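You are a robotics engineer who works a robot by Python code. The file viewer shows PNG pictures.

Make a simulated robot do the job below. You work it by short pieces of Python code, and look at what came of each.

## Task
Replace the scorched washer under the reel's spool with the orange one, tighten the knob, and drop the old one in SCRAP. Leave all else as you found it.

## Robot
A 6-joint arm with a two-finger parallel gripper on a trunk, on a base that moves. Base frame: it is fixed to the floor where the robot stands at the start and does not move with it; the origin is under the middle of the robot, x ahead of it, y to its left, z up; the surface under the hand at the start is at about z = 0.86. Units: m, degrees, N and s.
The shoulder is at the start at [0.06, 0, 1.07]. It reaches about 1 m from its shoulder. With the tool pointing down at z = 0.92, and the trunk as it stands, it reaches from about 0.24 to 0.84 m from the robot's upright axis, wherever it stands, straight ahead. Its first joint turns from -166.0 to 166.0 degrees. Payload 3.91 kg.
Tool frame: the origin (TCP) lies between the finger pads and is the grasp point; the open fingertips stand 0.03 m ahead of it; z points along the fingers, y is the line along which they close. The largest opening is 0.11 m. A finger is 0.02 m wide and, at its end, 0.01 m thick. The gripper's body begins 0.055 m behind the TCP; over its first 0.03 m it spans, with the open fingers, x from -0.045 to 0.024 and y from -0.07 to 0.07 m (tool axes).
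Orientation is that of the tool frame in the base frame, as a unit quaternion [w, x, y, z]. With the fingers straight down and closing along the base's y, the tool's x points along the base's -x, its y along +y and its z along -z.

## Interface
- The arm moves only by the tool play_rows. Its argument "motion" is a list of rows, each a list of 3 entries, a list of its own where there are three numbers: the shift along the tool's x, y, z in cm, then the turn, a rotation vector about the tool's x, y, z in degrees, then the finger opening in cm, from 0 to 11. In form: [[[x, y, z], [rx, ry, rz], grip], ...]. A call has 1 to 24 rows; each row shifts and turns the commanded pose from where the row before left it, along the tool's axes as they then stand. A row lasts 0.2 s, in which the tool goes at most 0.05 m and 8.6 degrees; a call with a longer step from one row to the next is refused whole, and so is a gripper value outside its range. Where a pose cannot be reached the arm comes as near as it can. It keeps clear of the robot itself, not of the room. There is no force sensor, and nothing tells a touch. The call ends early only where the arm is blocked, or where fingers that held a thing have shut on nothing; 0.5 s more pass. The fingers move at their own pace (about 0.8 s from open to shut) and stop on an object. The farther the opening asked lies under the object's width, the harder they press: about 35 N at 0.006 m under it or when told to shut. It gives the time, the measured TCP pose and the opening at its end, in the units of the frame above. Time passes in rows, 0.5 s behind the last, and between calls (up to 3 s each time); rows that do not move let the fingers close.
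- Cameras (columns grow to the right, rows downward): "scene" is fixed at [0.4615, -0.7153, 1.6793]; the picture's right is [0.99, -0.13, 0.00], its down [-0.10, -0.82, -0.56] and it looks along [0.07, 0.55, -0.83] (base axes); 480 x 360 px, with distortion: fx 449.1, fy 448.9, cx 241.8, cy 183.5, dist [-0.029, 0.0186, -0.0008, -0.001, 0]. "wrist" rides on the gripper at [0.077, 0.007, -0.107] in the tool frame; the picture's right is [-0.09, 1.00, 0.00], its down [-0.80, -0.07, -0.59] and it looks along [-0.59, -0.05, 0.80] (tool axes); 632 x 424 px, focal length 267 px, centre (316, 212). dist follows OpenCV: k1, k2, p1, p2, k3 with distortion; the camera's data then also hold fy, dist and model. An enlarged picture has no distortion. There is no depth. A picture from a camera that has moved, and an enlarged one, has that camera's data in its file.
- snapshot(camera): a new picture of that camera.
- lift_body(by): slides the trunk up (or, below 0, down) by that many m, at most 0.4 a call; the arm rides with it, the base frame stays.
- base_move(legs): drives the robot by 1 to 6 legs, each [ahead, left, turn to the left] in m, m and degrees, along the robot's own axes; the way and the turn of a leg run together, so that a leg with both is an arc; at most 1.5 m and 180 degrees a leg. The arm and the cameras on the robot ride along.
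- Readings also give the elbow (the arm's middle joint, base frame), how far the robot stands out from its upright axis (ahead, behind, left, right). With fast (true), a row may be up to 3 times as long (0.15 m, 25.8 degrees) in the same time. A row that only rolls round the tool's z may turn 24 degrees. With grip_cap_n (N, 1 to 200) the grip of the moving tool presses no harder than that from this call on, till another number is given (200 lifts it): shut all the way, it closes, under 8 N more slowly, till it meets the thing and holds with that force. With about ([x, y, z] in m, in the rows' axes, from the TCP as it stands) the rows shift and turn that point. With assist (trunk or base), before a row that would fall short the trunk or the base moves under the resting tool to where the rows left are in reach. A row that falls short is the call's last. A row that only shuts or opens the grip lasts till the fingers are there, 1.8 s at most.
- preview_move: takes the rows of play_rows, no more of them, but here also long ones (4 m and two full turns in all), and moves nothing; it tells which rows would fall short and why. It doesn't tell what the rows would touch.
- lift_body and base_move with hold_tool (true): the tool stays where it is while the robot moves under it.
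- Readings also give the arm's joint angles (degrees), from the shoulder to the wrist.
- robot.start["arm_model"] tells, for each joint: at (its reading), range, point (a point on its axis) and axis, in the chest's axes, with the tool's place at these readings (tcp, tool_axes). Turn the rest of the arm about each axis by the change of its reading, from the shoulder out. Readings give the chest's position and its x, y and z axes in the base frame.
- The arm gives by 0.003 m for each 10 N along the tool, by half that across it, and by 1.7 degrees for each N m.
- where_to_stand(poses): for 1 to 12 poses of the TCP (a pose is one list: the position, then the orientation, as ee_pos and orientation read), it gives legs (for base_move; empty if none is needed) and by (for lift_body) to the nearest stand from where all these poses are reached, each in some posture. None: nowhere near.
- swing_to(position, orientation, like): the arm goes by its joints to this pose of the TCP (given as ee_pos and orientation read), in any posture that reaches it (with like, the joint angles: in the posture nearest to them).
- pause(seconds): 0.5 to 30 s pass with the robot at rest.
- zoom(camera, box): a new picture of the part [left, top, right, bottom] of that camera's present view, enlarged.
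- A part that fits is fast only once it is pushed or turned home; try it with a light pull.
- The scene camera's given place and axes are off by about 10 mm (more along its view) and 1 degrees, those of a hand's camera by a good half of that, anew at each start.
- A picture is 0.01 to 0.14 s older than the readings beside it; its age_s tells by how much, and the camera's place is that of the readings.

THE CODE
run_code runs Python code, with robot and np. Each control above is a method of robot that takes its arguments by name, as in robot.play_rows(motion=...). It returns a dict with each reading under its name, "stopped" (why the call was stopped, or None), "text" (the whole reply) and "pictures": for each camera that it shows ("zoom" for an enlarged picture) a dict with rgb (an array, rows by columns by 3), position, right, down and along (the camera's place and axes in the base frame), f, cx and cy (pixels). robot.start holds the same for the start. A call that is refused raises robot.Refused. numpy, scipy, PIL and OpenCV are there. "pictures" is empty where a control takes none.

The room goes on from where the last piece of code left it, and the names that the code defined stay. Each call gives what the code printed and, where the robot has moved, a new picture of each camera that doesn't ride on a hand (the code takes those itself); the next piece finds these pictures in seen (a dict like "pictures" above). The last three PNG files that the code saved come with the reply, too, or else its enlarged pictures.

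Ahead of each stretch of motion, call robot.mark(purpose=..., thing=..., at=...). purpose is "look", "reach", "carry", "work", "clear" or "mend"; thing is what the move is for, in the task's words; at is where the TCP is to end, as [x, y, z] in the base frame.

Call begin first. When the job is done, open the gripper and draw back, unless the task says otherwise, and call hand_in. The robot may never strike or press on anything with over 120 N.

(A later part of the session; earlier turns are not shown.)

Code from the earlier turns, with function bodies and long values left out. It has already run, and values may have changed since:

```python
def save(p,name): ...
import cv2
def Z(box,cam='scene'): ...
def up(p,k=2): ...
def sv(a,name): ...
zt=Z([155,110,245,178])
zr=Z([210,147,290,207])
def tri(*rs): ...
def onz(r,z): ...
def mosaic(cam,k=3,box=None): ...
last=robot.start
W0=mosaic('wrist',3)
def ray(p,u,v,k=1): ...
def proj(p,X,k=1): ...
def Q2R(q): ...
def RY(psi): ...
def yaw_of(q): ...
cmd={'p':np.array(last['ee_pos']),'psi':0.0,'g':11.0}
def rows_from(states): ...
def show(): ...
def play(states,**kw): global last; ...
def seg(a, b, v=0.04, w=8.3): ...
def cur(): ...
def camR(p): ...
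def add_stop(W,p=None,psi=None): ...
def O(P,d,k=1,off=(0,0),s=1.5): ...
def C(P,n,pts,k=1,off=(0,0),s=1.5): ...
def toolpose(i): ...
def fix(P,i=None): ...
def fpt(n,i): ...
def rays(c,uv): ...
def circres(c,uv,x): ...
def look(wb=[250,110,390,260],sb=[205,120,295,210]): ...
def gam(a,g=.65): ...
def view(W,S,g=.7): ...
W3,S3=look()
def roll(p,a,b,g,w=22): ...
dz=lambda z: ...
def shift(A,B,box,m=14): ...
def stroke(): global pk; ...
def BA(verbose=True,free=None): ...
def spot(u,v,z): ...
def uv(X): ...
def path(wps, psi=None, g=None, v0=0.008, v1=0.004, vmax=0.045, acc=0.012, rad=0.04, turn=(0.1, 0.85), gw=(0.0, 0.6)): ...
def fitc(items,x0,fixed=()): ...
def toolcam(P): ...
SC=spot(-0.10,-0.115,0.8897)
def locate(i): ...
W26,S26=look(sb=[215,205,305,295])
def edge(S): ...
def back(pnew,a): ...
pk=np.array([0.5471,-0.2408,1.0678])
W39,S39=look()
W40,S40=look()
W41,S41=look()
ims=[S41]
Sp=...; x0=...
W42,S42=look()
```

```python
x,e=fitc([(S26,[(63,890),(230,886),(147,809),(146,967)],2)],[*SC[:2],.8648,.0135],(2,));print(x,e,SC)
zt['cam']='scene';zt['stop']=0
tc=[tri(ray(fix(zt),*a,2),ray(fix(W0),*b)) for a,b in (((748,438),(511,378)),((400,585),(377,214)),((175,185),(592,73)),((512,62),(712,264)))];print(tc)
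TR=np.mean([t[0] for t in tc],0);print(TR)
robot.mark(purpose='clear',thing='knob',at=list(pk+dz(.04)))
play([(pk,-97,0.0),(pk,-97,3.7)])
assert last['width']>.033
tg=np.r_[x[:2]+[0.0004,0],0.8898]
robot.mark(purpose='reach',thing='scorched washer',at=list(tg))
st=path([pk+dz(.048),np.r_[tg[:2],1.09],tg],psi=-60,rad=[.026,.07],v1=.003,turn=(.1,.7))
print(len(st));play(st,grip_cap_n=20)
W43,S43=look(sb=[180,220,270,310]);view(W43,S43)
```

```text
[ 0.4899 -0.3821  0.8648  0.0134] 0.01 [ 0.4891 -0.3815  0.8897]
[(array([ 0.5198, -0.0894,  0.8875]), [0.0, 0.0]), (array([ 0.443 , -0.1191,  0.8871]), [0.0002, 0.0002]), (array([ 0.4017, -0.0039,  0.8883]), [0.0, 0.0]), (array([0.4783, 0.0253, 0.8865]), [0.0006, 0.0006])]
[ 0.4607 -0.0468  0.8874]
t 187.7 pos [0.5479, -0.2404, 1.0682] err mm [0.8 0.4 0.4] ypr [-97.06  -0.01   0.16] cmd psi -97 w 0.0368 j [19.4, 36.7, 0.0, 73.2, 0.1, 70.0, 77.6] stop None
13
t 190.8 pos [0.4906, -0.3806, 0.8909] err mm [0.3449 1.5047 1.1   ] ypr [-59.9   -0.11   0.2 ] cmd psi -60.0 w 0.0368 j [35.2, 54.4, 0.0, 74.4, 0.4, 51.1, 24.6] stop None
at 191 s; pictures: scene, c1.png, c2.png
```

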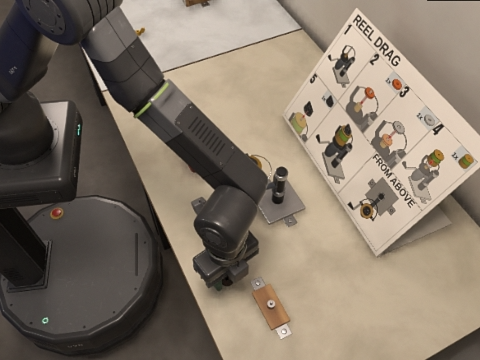

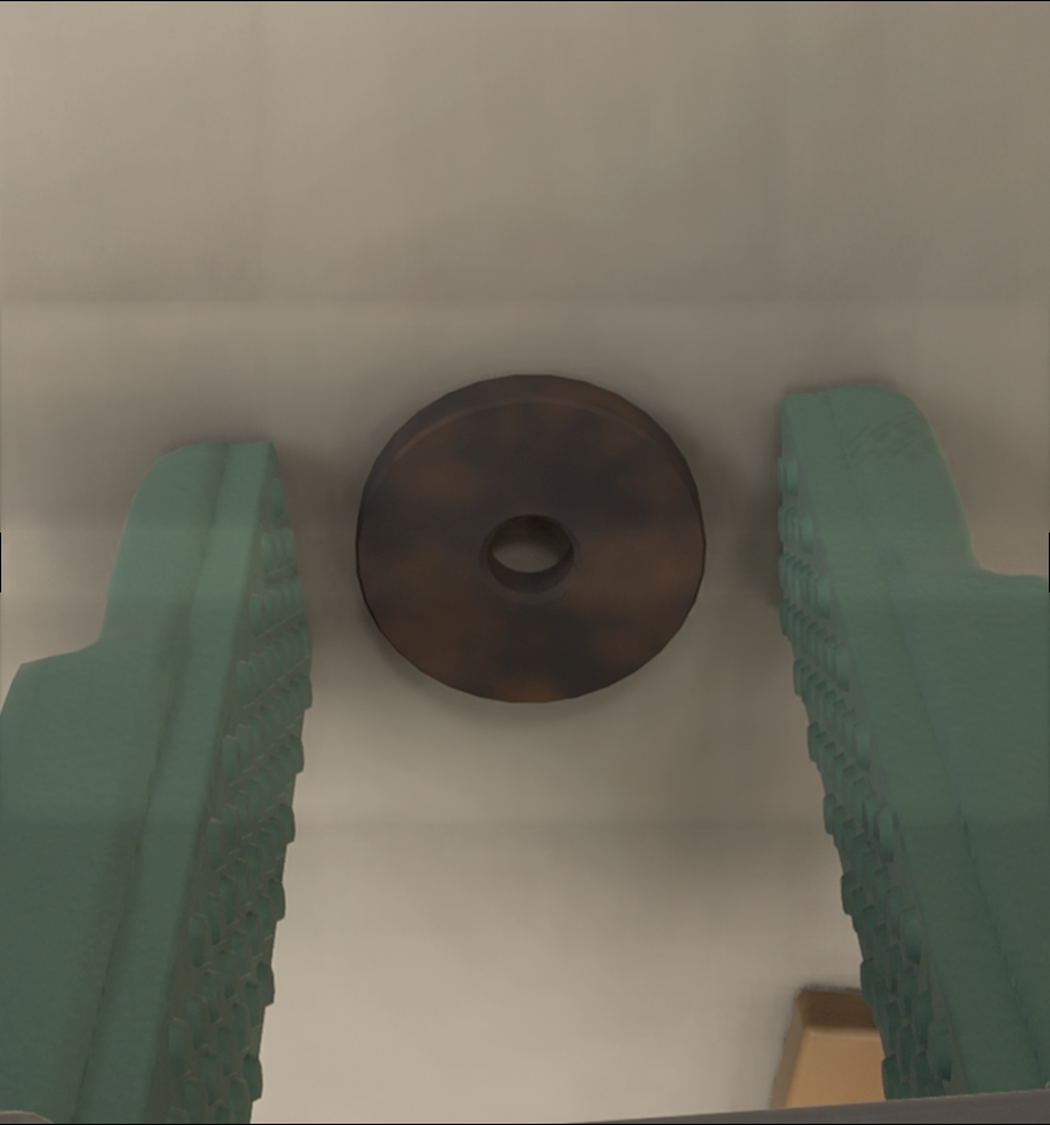

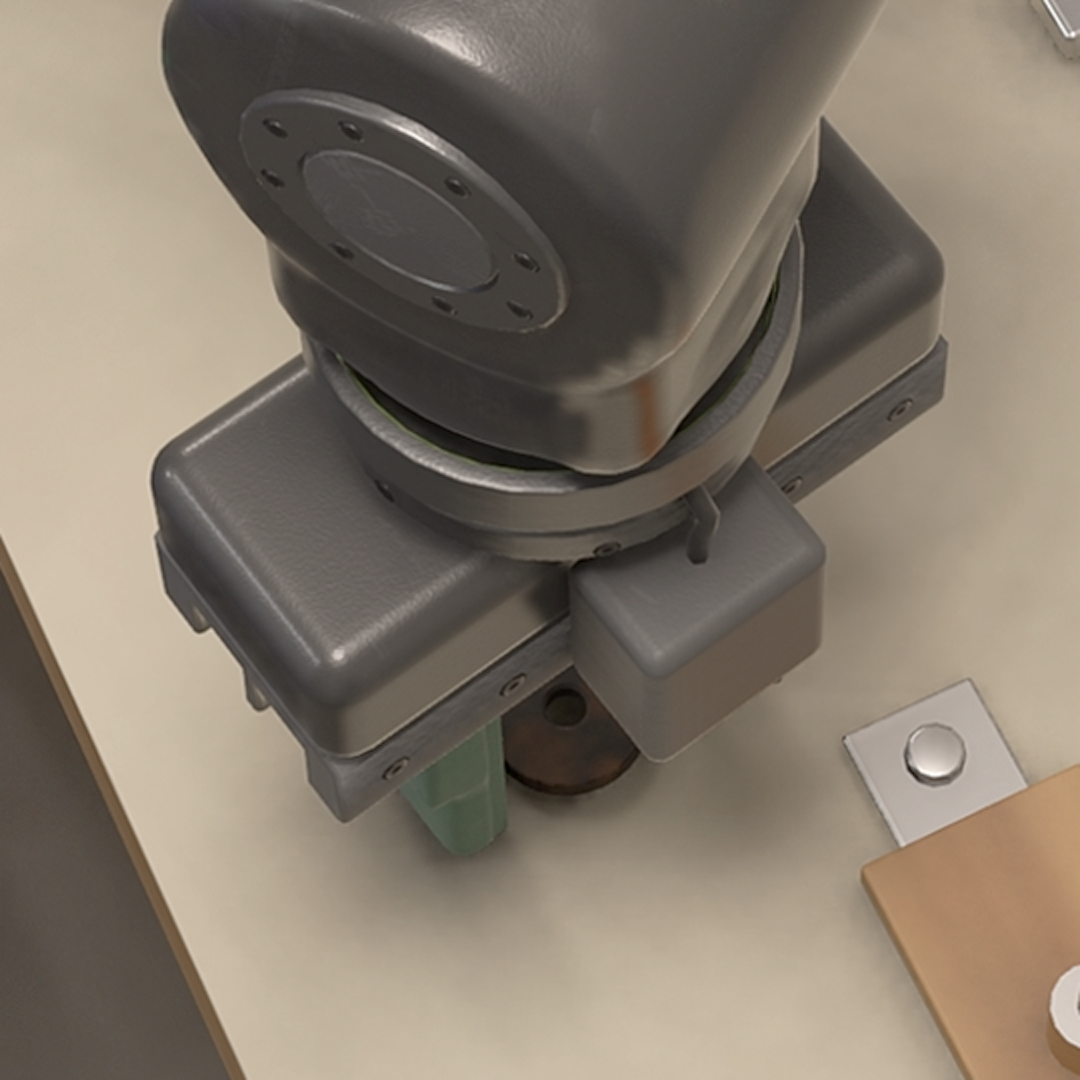

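```python
play([(cmd['p'],-60,0)])
assert .024<last['width']<.028
tg=np.r_[TR[:2],0.902]
robot.mark(purpose='carry',thing='scorched washer',at=list(tg))
st=path([[0.475,-0.385,1.035],[0.44,-0.24,1.035],np.r_[tg[:2],1.02],tg],psi=-68,rad=[.06,.05,.075],v0=.005,v1=.005)
print(len(st));play(st)
W44,S44=look(wb=[200,40,440,260],sb=[155,95,245,185]);sv(W44['rgb'],'c1.png');sv(up(S44,2),'c2.png')
```

```text
t 192.2 pos [0.4893, -0.3832, 0.891] err mm [-0.9551 -1.0953  1.2   ] ypr [-60.     0.14   0.21] cmd psi -60 w 0.0256 j [35.2, 54.5, 0.0, 74.2, 0.1, 51.4, 24.8] stop None
17
t 196.7 pos [0.4615, -0.0466, 0.9018] err mm [ 0.8211  0.184  -0.2   ] ypr [-67.98  -0.03  -0.16] cmd psi -68.0 w 0.0256 j [-2.7, 39.6, 0.0, 106.0, -0.4, 34.4, 70.9] stop None
at 197 s; pictures: scene, c1.png, c2.png
```

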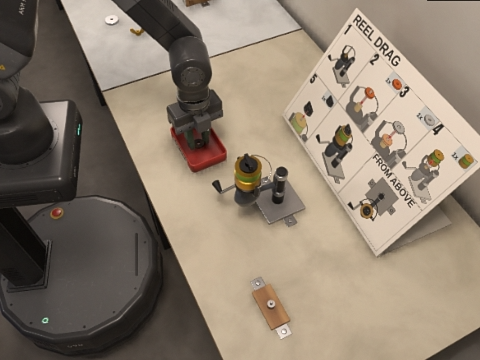

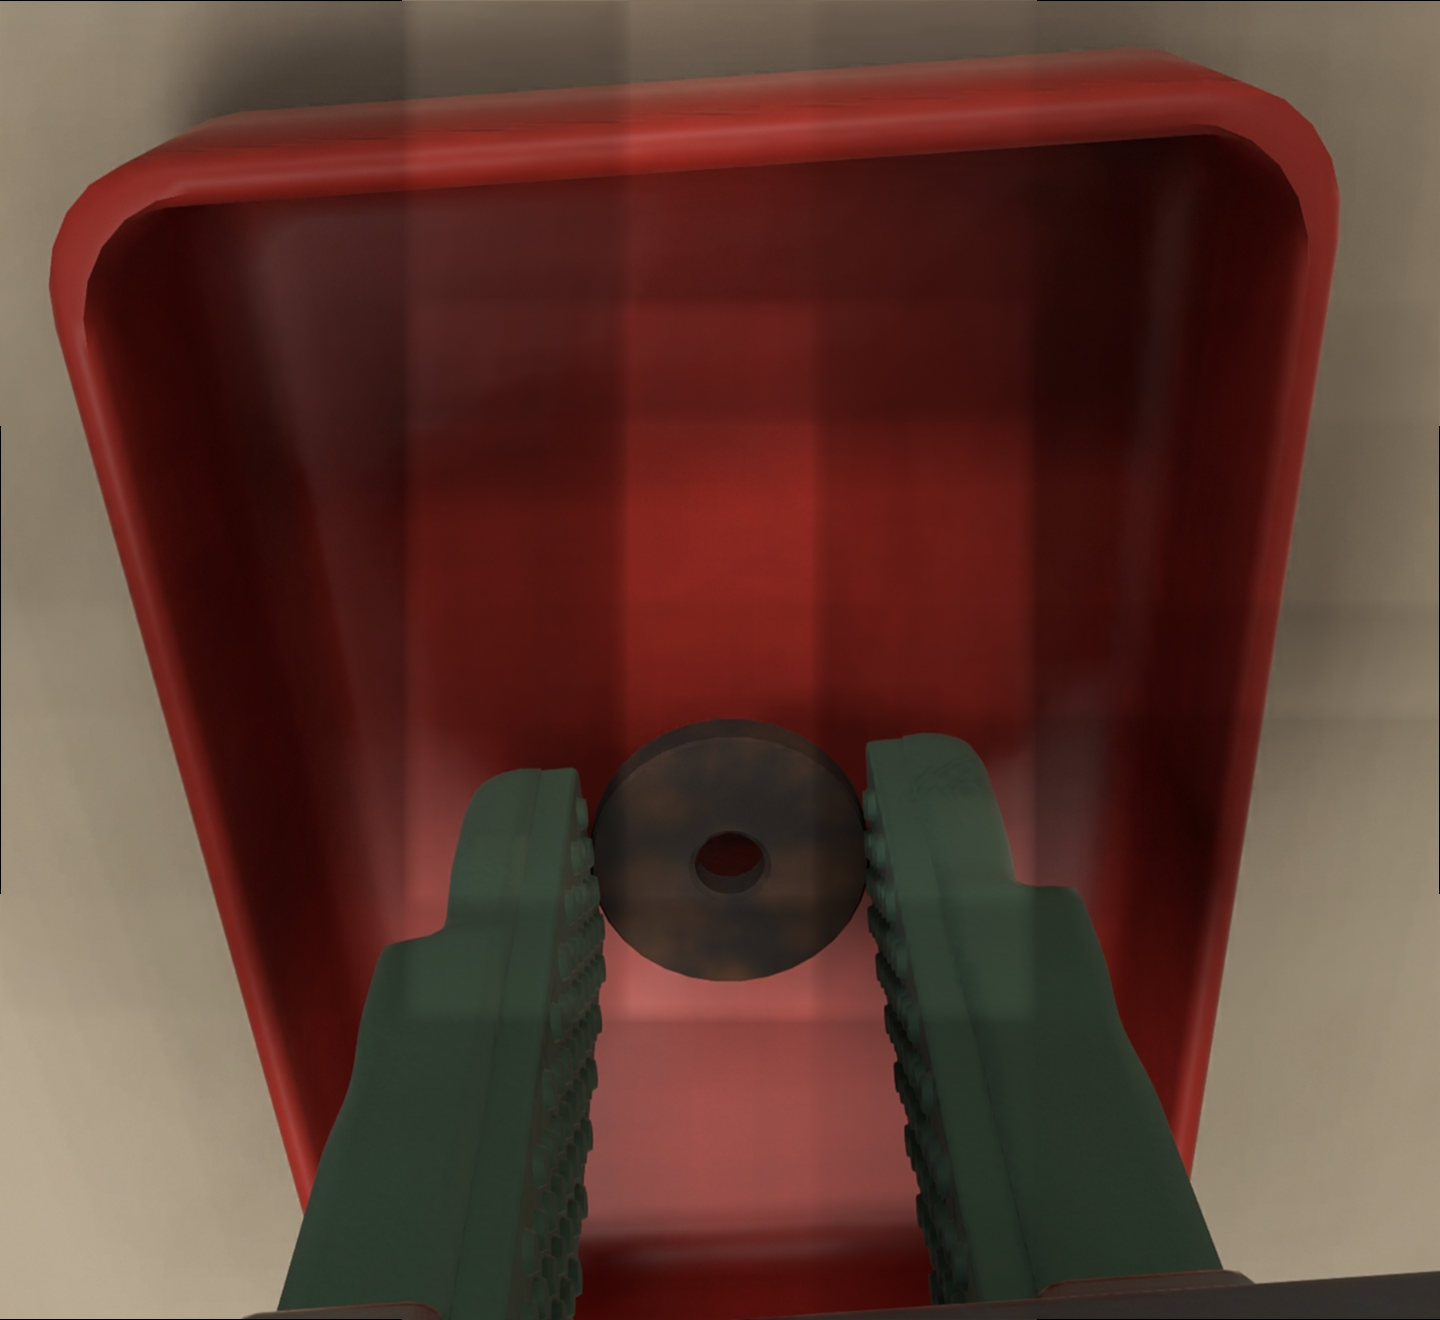

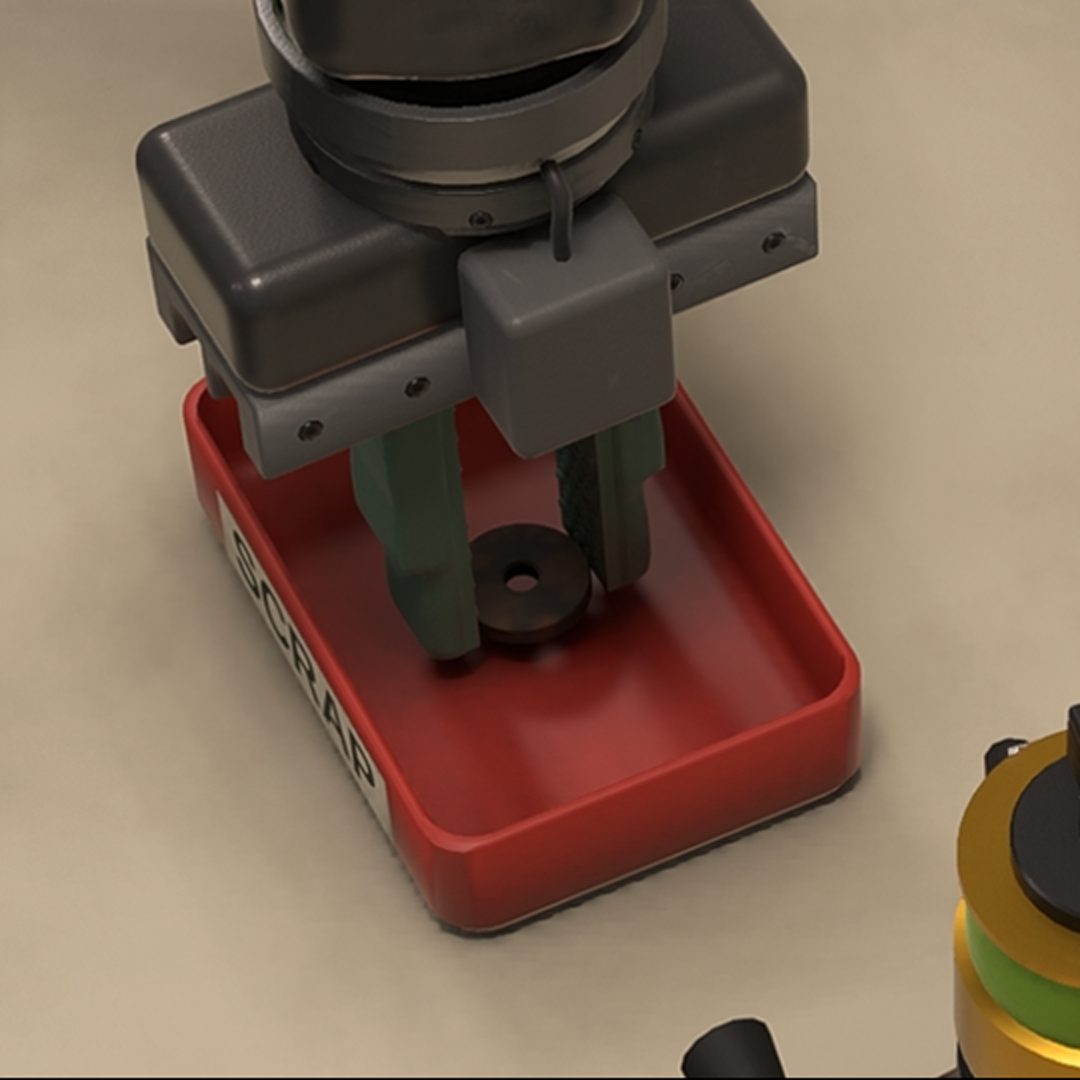

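```python
tg=np.r_[TR[:2]+[0,0.02],1.10]
robot.mark(purpose='clear',thing='scorched washer',at=list(tg))
q=cmd['p'].copy();cmd['g']=4.0
st=[(q,-68,4.0)]+path([q+dz(.08),tg],g=9.0,gw=(.3,.95),v1=.01)
play(st,grip_cap_n=200)
a=Z([155,110,245,178]);sv(up(a),'c1.png')
b=Z([210,147,290,207]);sv(np.hstack([up(zr,1.6),up(b,1.6)]),'c2.png')
save(robot.snapshot(camera='wrist')['pictures']['wrist'],'c3.png')
```

```text
t 199.4 pos [0.4591, -0.026, 1.1017] err mm [-1.5789  0.784   1.7   ] ypr [-67.98  -0.13  -0.22] cmd psi -68.0 w 0.0894 j [-5.8, 17.8, 0.0, 95.6, -0.3, 66.5, 73.8] stop None
at 199 s; pictures: scene, c1.png, c2.png, c3.png
```

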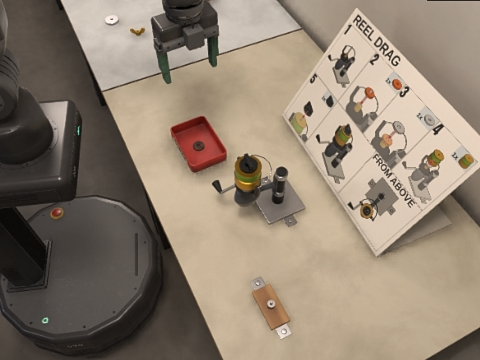

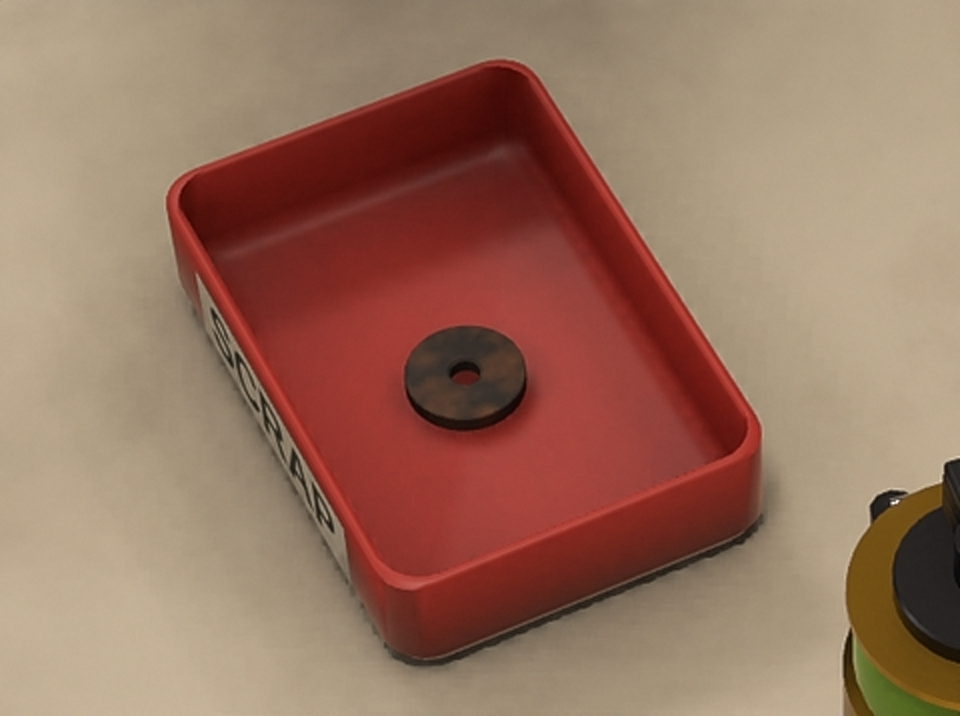

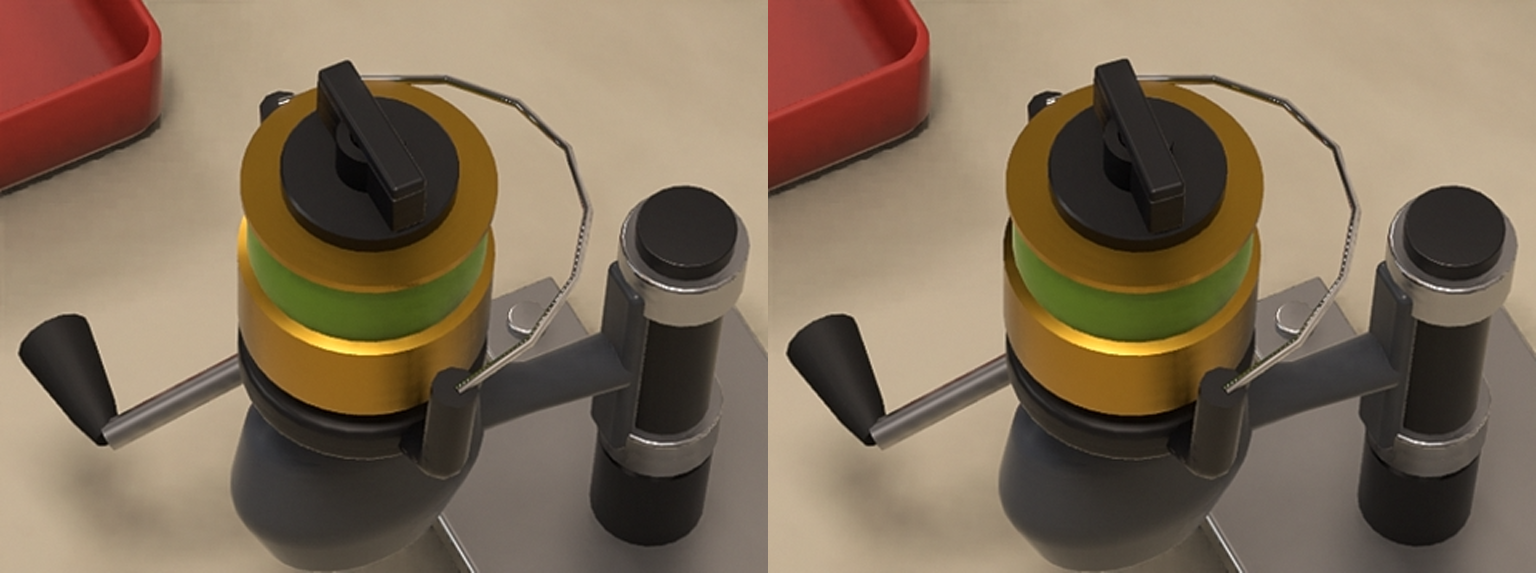

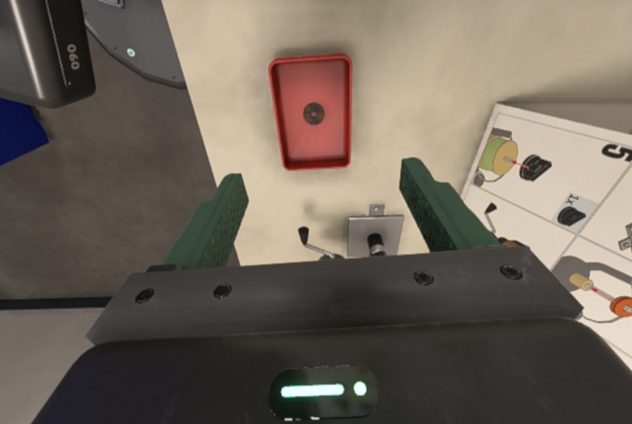

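Request:
hand_in()

```text
Handed in.
```

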